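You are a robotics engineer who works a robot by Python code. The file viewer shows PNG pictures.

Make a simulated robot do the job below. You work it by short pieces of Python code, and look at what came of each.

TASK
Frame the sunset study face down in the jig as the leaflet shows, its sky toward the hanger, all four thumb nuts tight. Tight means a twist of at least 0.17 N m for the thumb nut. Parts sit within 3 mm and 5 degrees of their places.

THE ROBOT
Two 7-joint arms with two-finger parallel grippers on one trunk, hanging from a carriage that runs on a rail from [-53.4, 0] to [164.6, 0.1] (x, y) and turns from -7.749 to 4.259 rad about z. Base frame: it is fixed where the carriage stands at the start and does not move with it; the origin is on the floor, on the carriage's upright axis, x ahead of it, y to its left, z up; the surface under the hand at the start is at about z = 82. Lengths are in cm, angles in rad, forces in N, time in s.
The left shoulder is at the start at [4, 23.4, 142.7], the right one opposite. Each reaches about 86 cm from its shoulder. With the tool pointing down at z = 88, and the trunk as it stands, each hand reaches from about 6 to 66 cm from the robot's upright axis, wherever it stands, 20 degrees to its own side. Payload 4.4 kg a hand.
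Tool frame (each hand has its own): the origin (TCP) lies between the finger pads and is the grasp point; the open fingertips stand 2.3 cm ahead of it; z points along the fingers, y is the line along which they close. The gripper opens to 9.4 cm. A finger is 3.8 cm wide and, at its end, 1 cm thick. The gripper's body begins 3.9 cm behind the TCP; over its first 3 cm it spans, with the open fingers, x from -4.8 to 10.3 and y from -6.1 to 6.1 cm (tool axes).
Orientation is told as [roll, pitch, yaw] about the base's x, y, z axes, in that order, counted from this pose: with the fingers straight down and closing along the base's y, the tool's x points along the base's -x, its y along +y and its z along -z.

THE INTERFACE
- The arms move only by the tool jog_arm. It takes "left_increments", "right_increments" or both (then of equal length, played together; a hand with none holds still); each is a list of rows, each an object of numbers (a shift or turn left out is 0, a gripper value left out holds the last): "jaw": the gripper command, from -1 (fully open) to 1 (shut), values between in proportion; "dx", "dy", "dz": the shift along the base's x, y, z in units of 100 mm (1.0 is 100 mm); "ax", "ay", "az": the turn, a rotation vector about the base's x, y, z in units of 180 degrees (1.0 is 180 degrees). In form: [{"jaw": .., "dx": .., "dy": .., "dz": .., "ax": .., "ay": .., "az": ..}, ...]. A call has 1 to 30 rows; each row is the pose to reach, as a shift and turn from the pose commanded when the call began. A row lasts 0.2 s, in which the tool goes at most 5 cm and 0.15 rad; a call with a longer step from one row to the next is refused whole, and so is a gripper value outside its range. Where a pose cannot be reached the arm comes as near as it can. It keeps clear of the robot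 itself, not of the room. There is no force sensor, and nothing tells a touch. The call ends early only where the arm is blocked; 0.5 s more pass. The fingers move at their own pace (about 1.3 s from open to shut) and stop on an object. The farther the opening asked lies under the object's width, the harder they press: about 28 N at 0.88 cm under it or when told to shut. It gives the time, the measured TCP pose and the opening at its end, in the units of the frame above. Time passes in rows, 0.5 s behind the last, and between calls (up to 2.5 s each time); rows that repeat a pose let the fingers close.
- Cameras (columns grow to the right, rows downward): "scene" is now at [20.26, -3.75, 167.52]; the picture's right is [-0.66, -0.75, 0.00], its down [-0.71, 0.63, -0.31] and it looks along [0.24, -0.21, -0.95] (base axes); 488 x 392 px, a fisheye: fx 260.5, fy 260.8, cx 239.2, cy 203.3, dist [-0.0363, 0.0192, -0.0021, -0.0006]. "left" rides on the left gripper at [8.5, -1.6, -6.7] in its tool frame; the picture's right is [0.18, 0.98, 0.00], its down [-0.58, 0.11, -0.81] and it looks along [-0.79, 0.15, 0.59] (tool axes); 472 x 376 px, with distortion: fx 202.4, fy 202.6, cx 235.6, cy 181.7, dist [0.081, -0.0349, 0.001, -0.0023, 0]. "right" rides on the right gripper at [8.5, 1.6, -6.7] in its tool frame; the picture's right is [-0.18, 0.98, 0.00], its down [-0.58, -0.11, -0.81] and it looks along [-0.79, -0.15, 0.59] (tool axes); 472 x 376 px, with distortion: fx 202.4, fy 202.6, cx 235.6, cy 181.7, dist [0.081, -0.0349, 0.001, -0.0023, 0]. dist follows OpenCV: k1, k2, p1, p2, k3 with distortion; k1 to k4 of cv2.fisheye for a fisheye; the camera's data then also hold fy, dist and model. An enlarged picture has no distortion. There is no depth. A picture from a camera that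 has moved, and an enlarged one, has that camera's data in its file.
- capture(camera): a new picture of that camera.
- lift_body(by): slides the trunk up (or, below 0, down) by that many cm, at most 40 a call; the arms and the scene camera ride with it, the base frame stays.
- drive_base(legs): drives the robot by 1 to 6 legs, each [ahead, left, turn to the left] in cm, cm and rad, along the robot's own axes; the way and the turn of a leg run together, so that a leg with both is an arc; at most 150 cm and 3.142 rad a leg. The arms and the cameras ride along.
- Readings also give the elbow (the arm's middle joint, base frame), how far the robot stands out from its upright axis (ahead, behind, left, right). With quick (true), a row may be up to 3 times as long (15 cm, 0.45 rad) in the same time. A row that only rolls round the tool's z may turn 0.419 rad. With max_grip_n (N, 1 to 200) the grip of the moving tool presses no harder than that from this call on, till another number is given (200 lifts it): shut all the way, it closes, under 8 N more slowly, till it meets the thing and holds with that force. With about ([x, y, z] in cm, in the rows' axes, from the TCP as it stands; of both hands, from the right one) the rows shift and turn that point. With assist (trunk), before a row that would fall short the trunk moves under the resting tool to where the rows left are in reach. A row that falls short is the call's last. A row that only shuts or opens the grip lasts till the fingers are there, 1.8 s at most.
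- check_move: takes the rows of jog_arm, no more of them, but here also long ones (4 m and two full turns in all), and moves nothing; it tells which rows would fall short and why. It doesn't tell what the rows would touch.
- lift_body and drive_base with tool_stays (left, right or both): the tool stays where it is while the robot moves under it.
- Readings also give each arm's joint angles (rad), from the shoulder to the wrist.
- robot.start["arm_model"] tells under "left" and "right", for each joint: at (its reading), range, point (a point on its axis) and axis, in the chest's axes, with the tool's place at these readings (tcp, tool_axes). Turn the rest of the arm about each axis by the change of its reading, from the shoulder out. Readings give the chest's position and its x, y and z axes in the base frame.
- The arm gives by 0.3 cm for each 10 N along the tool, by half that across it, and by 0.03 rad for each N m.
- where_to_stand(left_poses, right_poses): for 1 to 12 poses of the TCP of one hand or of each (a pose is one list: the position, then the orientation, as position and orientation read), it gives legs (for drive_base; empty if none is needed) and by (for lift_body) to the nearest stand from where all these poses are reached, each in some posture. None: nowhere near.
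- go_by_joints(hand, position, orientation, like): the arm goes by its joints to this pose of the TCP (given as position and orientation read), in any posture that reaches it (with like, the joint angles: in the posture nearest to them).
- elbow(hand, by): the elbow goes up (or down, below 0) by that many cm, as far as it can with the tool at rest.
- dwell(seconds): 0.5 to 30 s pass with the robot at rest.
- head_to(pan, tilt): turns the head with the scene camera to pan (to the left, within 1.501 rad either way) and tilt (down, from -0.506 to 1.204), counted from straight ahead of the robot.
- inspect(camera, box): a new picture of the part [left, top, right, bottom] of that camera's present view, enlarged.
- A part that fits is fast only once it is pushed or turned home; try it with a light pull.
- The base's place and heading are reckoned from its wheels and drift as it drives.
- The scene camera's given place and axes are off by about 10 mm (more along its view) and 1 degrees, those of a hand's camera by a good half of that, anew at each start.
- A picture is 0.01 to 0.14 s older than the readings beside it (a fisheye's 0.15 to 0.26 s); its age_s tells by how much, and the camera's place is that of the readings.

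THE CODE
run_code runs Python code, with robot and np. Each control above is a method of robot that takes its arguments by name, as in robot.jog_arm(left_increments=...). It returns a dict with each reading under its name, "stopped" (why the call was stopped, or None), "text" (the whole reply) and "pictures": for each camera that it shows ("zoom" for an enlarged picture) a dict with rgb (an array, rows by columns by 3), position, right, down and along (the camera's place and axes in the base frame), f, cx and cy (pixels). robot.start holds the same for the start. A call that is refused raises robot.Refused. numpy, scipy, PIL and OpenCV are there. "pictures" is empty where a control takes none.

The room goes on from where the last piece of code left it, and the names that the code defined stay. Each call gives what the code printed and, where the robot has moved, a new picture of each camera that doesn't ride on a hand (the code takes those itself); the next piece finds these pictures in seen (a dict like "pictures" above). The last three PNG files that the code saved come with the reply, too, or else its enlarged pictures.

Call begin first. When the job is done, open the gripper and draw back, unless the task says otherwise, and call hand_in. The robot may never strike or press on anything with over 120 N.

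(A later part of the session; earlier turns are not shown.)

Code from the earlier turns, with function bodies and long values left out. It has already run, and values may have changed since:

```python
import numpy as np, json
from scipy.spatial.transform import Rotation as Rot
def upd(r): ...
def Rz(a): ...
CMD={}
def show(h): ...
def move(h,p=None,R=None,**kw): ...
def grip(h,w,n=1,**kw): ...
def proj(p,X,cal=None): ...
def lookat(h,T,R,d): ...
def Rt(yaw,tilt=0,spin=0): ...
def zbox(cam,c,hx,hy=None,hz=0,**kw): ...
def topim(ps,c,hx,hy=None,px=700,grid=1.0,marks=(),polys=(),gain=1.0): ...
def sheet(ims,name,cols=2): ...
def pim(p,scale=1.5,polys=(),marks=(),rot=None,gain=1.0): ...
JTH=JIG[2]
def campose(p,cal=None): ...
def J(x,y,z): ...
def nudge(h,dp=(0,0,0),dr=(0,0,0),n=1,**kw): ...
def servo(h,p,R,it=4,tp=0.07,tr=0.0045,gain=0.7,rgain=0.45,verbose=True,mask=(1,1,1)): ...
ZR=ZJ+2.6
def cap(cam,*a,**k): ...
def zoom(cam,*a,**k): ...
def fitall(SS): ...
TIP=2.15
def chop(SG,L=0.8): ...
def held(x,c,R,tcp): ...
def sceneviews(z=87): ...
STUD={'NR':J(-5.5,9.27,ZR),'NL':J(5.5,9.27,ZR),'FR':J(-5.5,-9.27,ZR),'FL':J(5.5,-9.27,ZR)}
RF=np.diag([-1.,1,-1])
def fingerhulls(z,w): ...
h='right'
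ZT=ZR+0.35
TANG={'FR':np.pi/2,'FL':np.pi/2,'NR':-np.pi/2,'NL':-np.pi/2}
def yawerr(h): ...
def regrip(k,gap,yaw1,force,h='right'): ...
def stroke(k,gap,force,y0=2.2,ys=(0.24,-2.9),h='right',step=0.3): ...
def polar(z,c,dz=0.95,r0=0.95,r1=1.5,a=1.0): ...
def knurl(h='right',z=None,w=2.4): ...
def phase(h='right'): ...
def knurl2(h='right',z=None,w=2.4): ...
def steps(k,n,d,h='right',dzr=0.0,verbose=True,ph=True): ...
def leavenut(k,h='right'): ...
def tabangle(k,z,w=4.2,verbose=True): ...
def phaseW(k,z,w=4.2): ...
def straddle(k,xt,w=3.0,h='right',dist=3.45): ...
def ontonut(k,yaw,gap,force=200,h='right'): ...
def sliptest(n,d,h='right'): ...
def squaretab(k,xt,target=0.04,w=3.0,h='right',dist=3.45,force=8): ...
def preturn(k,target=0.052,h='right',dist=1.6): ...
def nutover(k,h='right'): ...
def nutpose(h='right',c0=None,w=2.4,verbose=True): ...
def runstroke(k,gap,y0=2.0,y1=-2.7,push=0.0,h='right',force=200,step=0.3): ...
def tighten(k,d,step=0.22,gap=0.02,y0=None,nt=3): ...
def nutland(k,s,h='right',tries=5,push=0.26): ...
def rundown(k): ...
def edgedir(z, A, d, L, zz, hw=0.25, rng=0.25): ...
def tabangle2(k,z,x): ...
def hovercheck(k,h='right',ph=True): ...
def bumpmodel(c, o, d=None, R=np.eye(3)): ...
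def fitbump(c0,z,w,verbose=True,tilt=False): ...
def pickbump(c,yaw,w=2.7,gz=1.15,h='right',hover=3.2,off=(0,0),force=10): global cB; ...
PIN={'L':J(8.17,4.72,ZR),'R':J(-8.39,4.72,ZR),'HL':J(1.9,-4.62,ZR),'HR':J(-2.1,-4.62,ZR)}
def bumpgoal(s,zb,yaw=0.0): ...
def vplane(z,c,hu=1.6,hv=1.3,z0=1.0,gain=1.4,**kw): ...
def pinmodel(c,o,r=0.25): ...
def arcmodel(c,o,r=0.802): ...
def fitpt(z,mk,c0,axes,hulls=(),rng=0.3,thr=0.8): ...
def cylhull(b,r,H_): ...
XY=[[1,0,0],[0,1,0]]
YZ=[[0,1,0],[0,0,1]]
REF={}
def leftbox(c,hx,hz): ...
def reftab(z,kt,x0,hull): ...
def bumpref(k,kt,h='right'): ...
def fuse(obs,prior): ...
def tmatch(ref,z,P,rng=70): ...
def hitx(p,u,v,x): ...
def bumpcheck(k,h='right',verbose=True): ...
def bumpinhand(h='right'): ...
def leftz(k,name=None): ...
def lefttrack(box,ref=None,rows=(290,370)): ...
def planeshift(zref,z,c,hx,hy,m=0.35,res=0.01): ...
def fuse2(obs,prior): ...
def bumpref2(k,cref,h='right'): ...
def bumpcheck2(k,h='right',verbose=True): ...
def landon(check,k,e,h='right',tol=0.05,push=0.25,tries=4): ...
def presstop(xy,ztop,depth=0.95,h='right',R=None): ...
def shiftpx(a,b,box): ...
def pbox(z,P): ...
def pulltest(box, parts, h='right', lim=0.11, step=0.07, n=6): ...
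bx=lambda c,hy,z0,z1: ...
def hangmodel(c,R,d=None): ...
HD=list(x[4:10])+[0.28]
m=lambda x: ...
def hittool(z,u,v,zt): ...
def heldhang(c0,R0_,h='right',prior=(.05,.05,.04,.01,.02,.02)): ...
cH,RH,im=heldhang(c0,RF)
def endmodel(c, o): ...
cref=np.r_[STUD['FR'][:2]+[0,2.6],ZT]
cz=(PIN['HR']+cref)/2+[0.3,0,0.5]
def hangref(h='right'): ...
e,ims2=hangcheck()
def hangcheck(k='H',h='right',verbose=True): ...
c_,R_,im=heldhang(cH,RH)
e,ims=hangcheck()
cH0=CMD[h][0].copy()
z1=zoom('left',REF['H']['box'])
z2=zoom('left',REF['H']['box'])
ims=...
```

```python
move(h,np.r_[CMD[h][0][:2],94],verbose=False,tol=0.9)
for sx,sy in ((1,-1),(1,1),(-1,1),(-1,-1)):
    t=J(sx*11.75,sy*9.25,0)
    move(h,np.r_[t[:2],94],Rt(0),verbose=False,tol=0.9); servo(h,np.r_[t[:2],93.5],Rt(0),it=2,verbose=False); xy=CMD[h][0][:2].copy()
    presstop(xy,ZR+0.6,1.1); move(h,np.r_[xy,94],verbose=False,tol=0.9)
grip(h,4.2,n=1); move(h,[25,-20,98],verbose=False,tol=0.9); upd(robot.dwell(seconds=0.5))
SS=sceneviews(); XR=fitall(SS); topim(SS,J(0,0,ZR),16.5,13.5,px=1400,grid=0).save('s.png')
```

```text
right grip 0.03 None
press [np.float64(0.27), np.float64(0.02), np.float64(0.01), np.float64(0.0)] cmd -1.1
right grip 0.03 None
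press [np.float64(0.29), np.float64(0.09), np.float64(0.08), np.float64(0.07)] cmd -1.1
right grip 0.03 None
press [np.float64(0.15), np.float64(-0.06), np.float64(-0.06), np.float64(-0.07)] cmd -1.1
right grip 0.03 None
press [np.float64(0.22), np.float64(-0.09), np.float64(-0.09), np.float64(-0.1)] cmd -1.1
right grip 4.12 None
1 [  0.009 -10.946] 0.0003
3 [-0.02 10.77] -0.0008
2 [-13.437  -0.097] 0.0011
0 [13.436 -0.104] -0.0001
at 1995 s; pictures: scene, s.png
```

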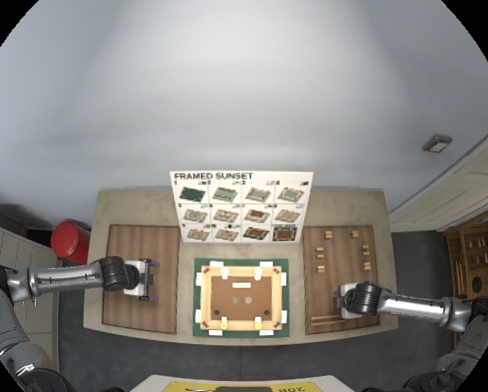

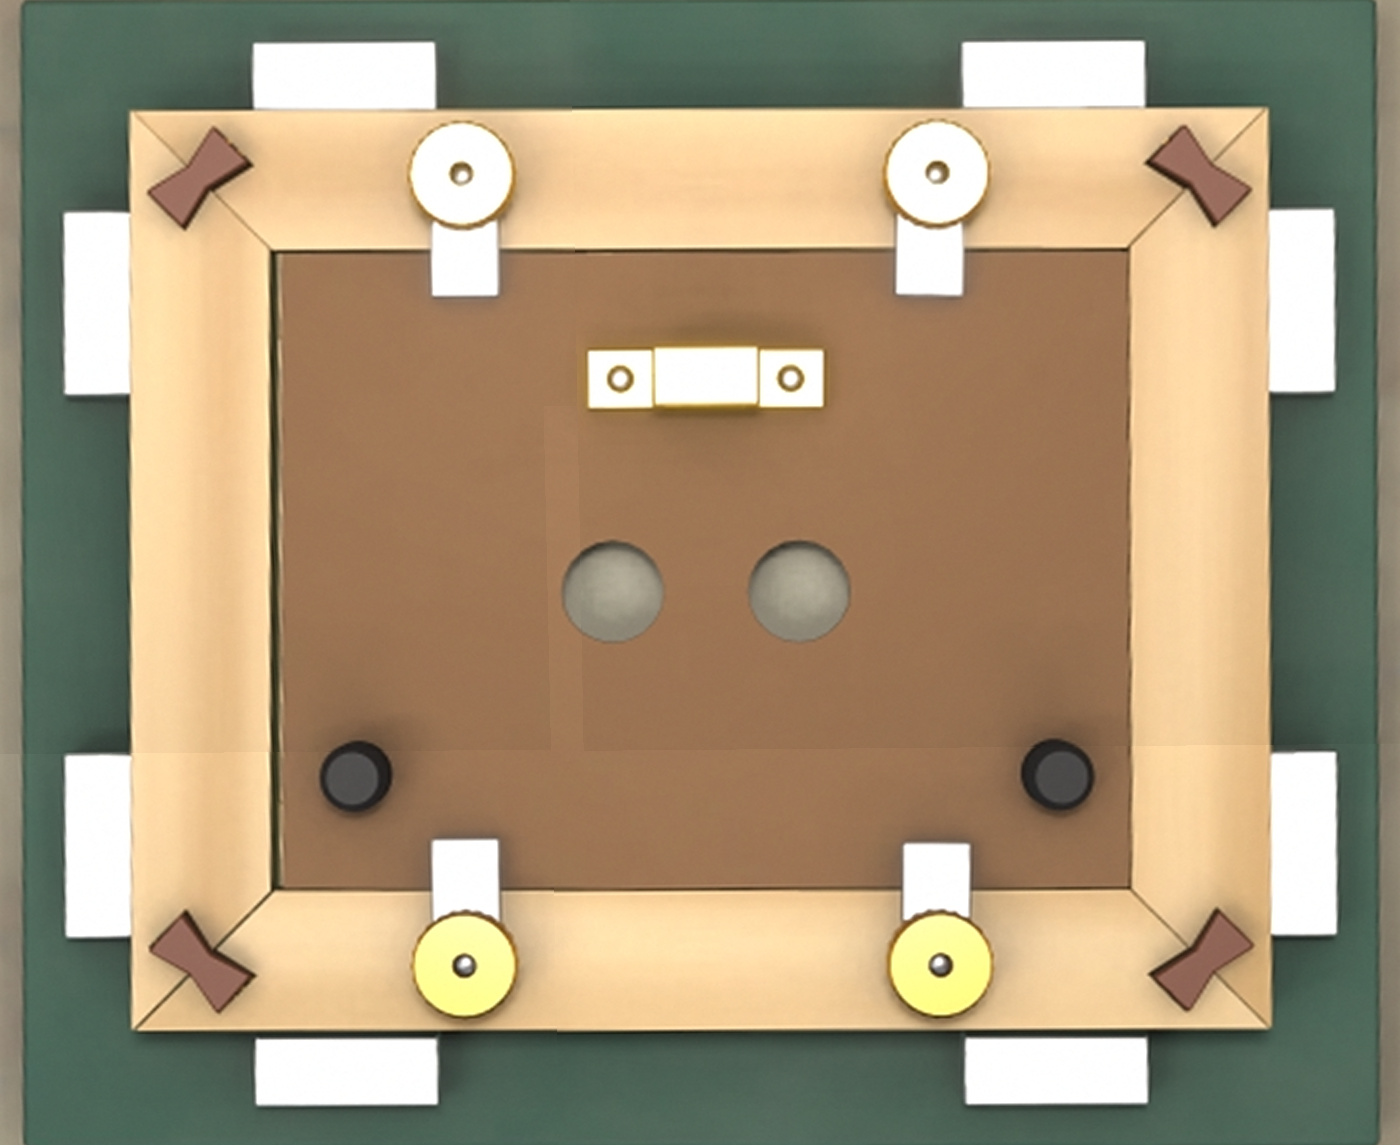

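```python
move('left',[83,-22.3,98],verbose=False,tol=0.9); grip('left',9.4,n=1); upd(robot.dwell(seconds=0.5))
bl=cap('left'); zs=[zbox('left',J(11.5,sy*8.0,ZR-0.5),2.5,2.8,1.5,base=bl) for sy in (-1,1)]
grip(h,9.4,n=1); move(h,[30,-22.3,97],Rt(0,0.3),verbose=False,tol=0.9); upd(robot.dwell(seconds=0.5))
br=cap(h); zs+=[zbox(h,J(-11.5,sy*8.0,ZR-0.5),2.5,2.8,1.5,base=br) for sy in (1,-1)]
zs+=[zbox('left',J(2,0,ZR+0.5),6,9.5,1,base=bl),zbox(h,J(-2,0,ZR+0.5),6,9.5,1,base=br)]
sheet([pim(z,1.5,rot=True,gain=1.15) for z in zs],'s.png',2)
for kk,(sx,sy) in {'FL':(1,-1),'FR':(-1,-1),'NL':(1,1),'NR':(-1,1)}.items():
    z=zbox('scene',J(sx*5.5,sy*8,ZT),3,3); c=J(sx*5.5,sy*9.27-0.09,ZT); R=Rz(TANG[kk]+JTH)
    r=[edgedir(z,c+R@[2.15,s*0.75,0],R[:,0],1.0,ZT,hw=0.4,rng=0.15) for s in (-1,1)]+[edgedir(z,c+R@[2.77,0,0],R[:,1],1.1,ZT,hw=0.4,rng=0.15)]
    print(kk,np.degrees(r).round(1))
```

```text
left grip 9.38 None
right grip 9.38 None
FL [1.2 1.2 0.2]
FR [-1.  -1.2  0.2]
NL [0.7 1.4 0.3]
NR [-1.  -0.9  0.2]
at 2000 s; pictures: scene, s.png
```

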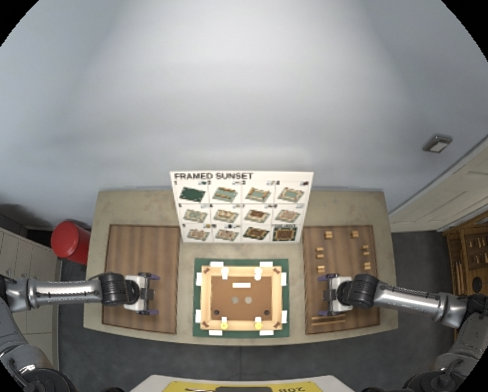

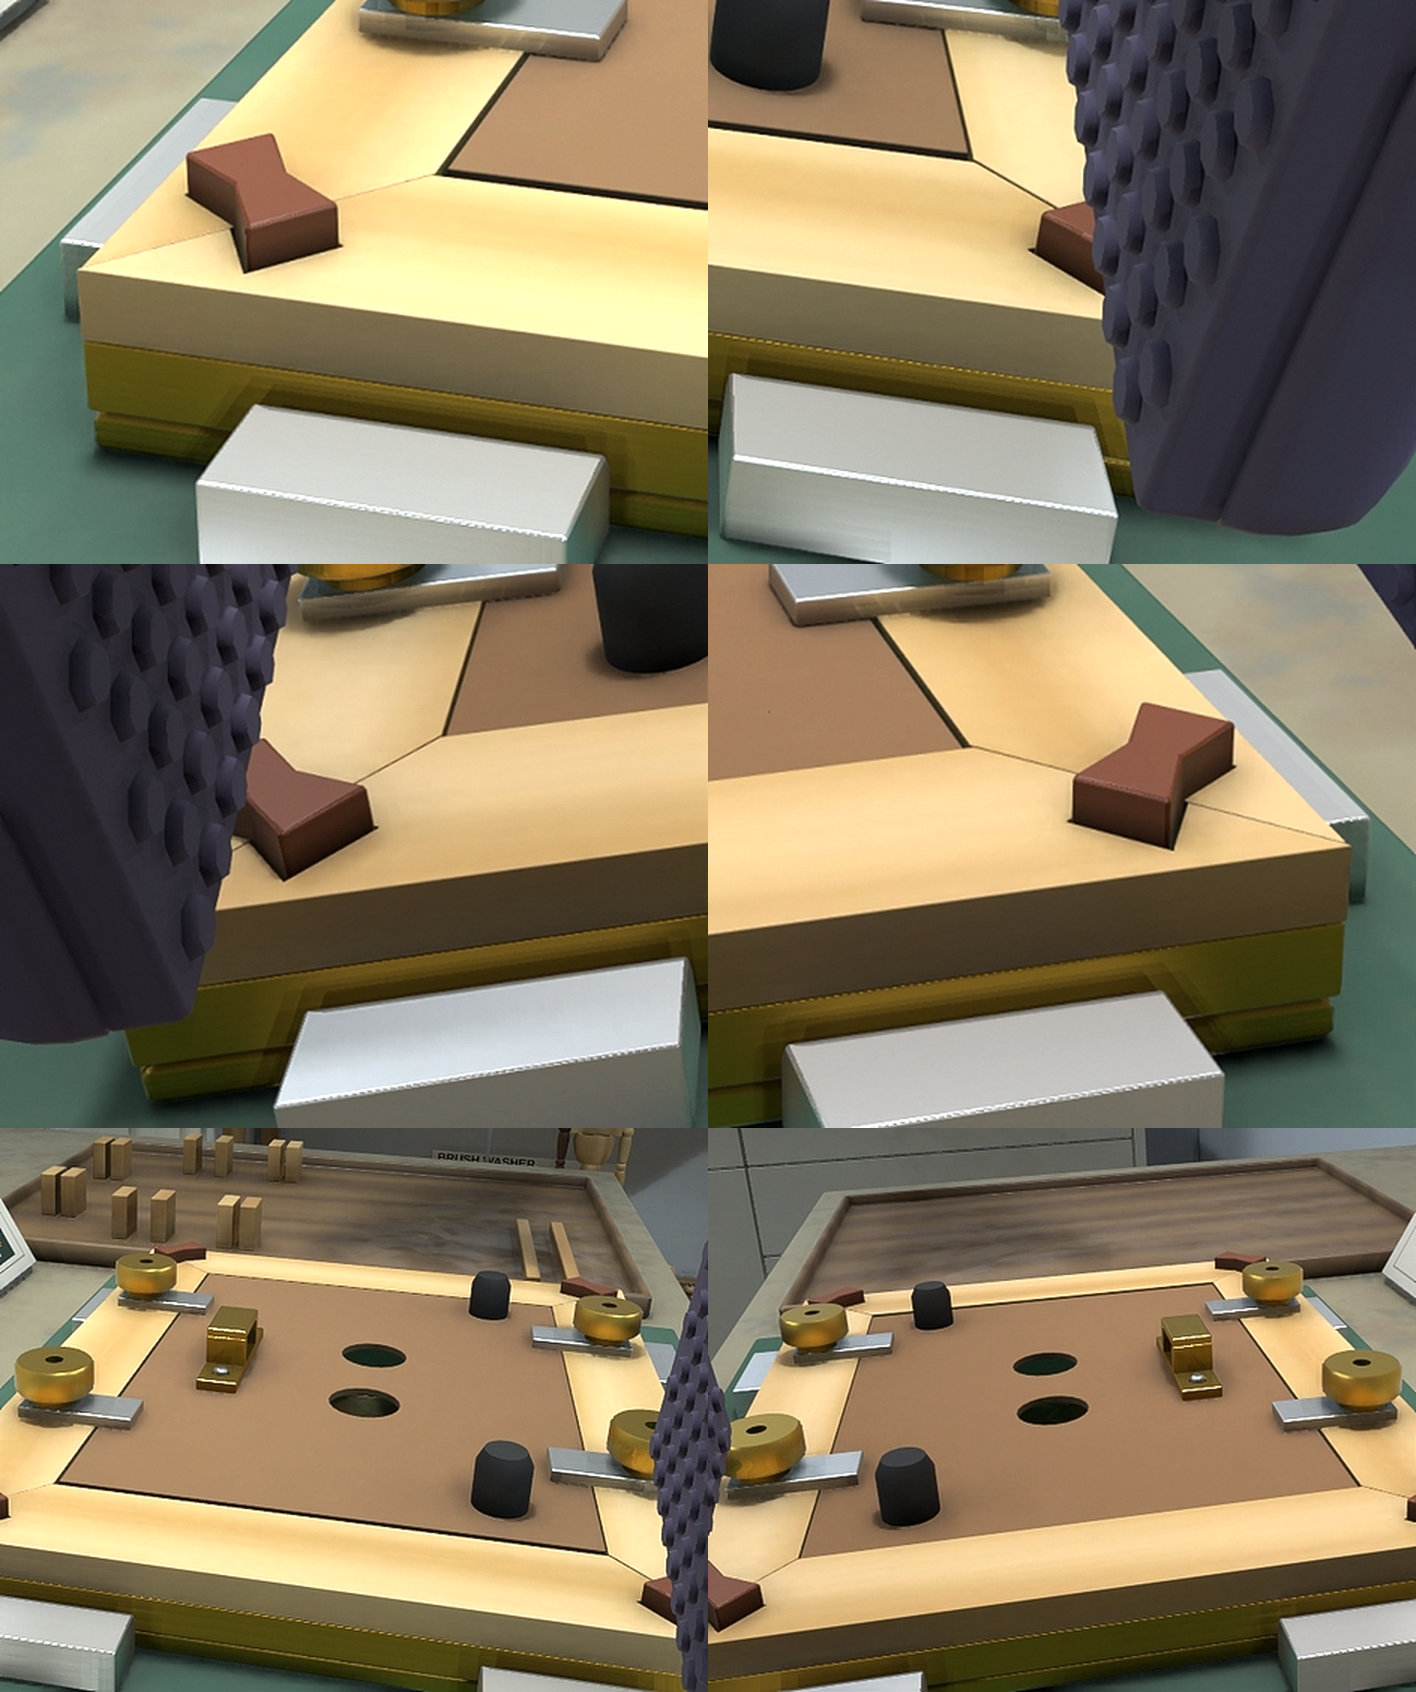

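```python
ims=[]
T=J(2.06,0.4,ZR)
for tilt in (0.45,0.2,-0.1):
    R=Rt(0,tilt); p=lookat(h,T,R,21); p[2]=max(p[2],95.5); move(h,p,R,verbose=False,tol=0.9); upd(robot.dwell(seconds=0.5))
    z=zbox(h,T,1.3,1.3,0.3); v=T-campose(z)[0]; print(np.degrees(np.arctan2(-v[2],np.hypot(*v[:2]))).round(0)); ims.append(pim(z,1.2,rot=True,gain=1.8))
move(h,[40,-22,97],Rt(0,0.2),verbose=False,tol=0.9); upd(robot.dwell(seconds=0.5)); z=zbox(h,T,1.3,1.3,0.3); v=T-campose(z)[0]; print(np.degrees(np.arctan2(-v[2],np.hypot(*v[:2]))).round(0)); ims.append(pim(z,1.2,rot=True,gain=1.8))
sheet(ims,'s.png')
```

```text
38.0
52.0
69.0
29.0
at 2008 s; pictures: scene, s.png
```

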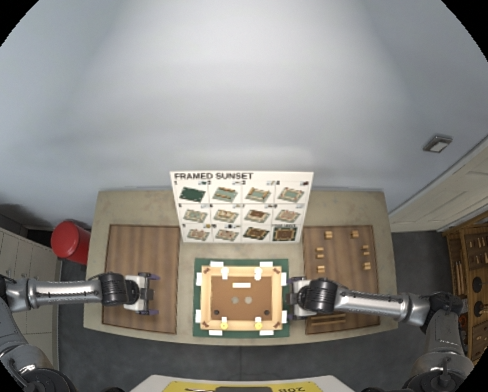

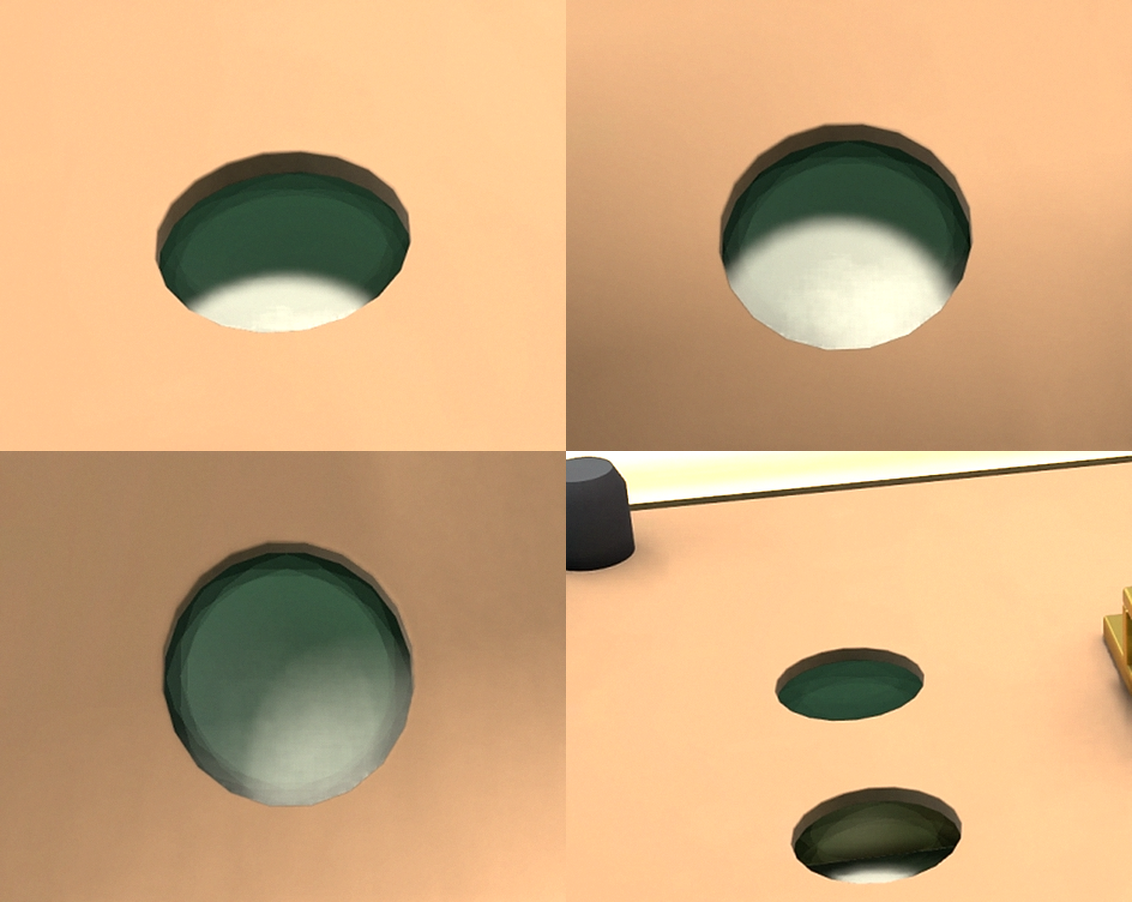

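```python
move(h,[22,-20,103],Rt(0),verbose=False,tol=0.9); move('left',[89,-20,103],Rt(-np.pi),verbose=False,tol=0.9); upd(robot.dwell(seconds=2.0))
show('right'); show('left')
SS=sceneviews(); topim(SS,J(0,0,ZR),16.5,13.5,px=1100,grid=0).save('s.png'); pim(zoom('scene',[80,160,410,345]),2,rot=False).save('s2.png')
```

```text
right p [ 22.3  -20.29 103.2 ] o [-0.001  0.002  0.   ] w 9.38 q [ 0.34  1.31 -1.37  2.32  0.61 -1.11 -0.36] t 2012.7
left p [ 88.95 -19.96 103.12] o [ 0.004 -0.005  3.137] w 9.38 q [ 0.7   1.32 -1.78  2.32  0.57 -1.03 -0.26] t 2012.7
at 2013 s; pictures: scene, s.png, s2.png
```

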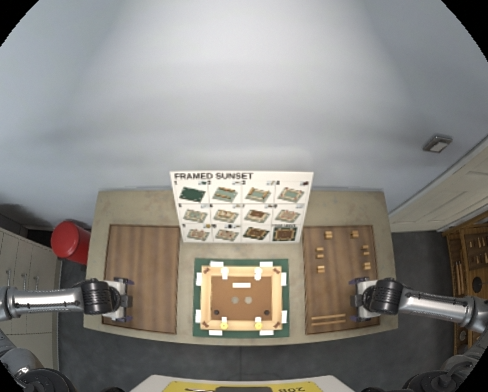

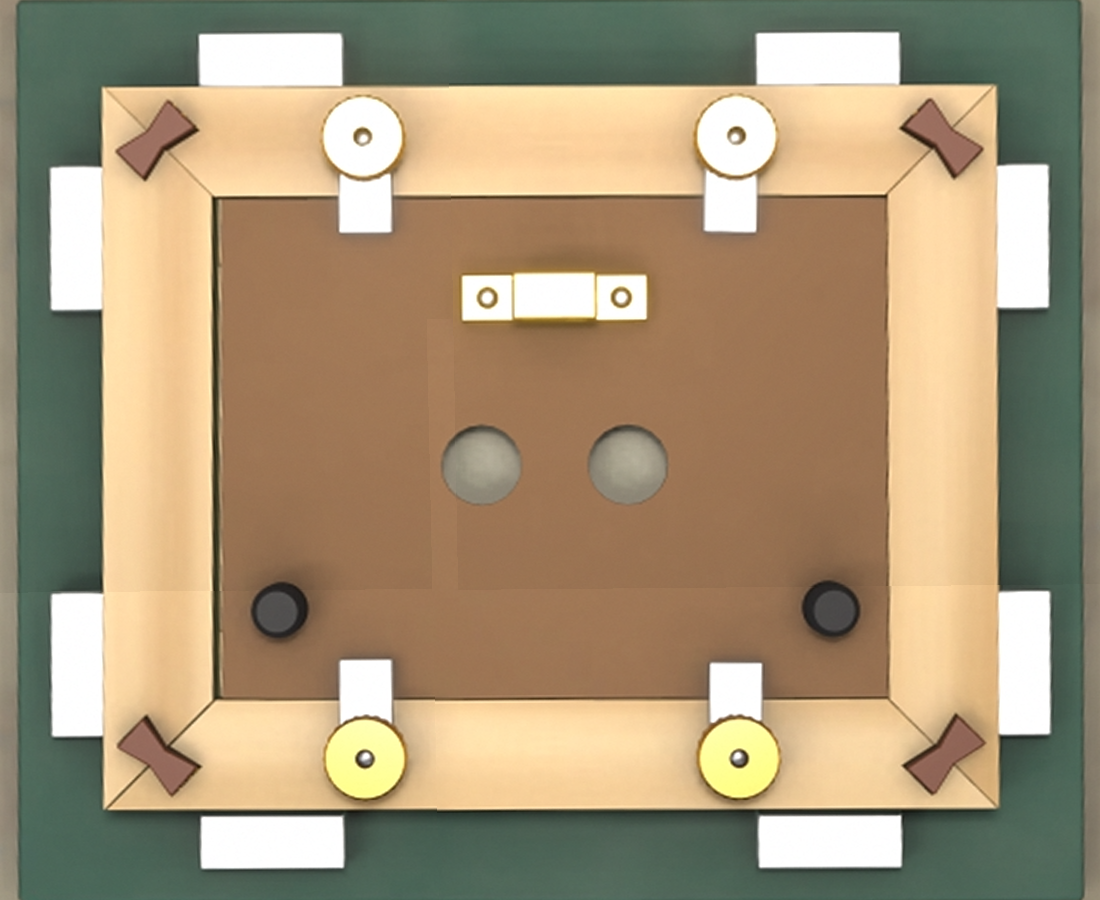

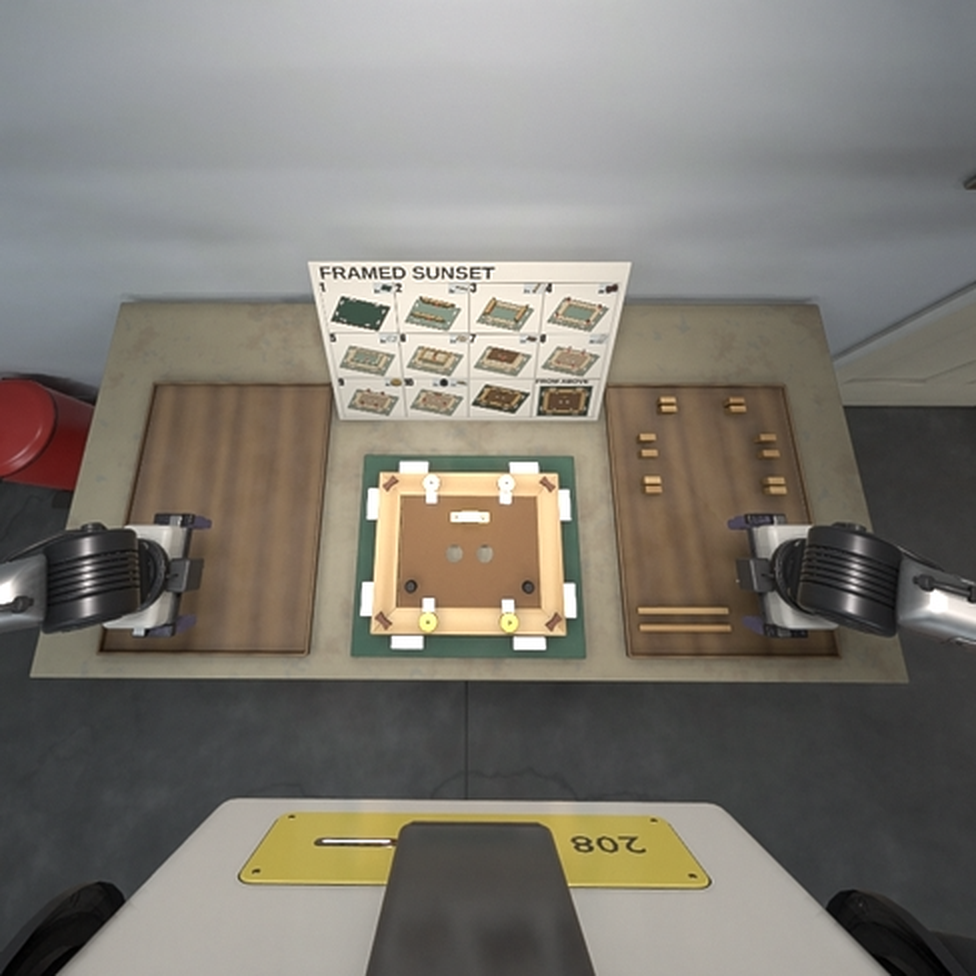

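Request:
hand_in()

```text
Handed in.
```

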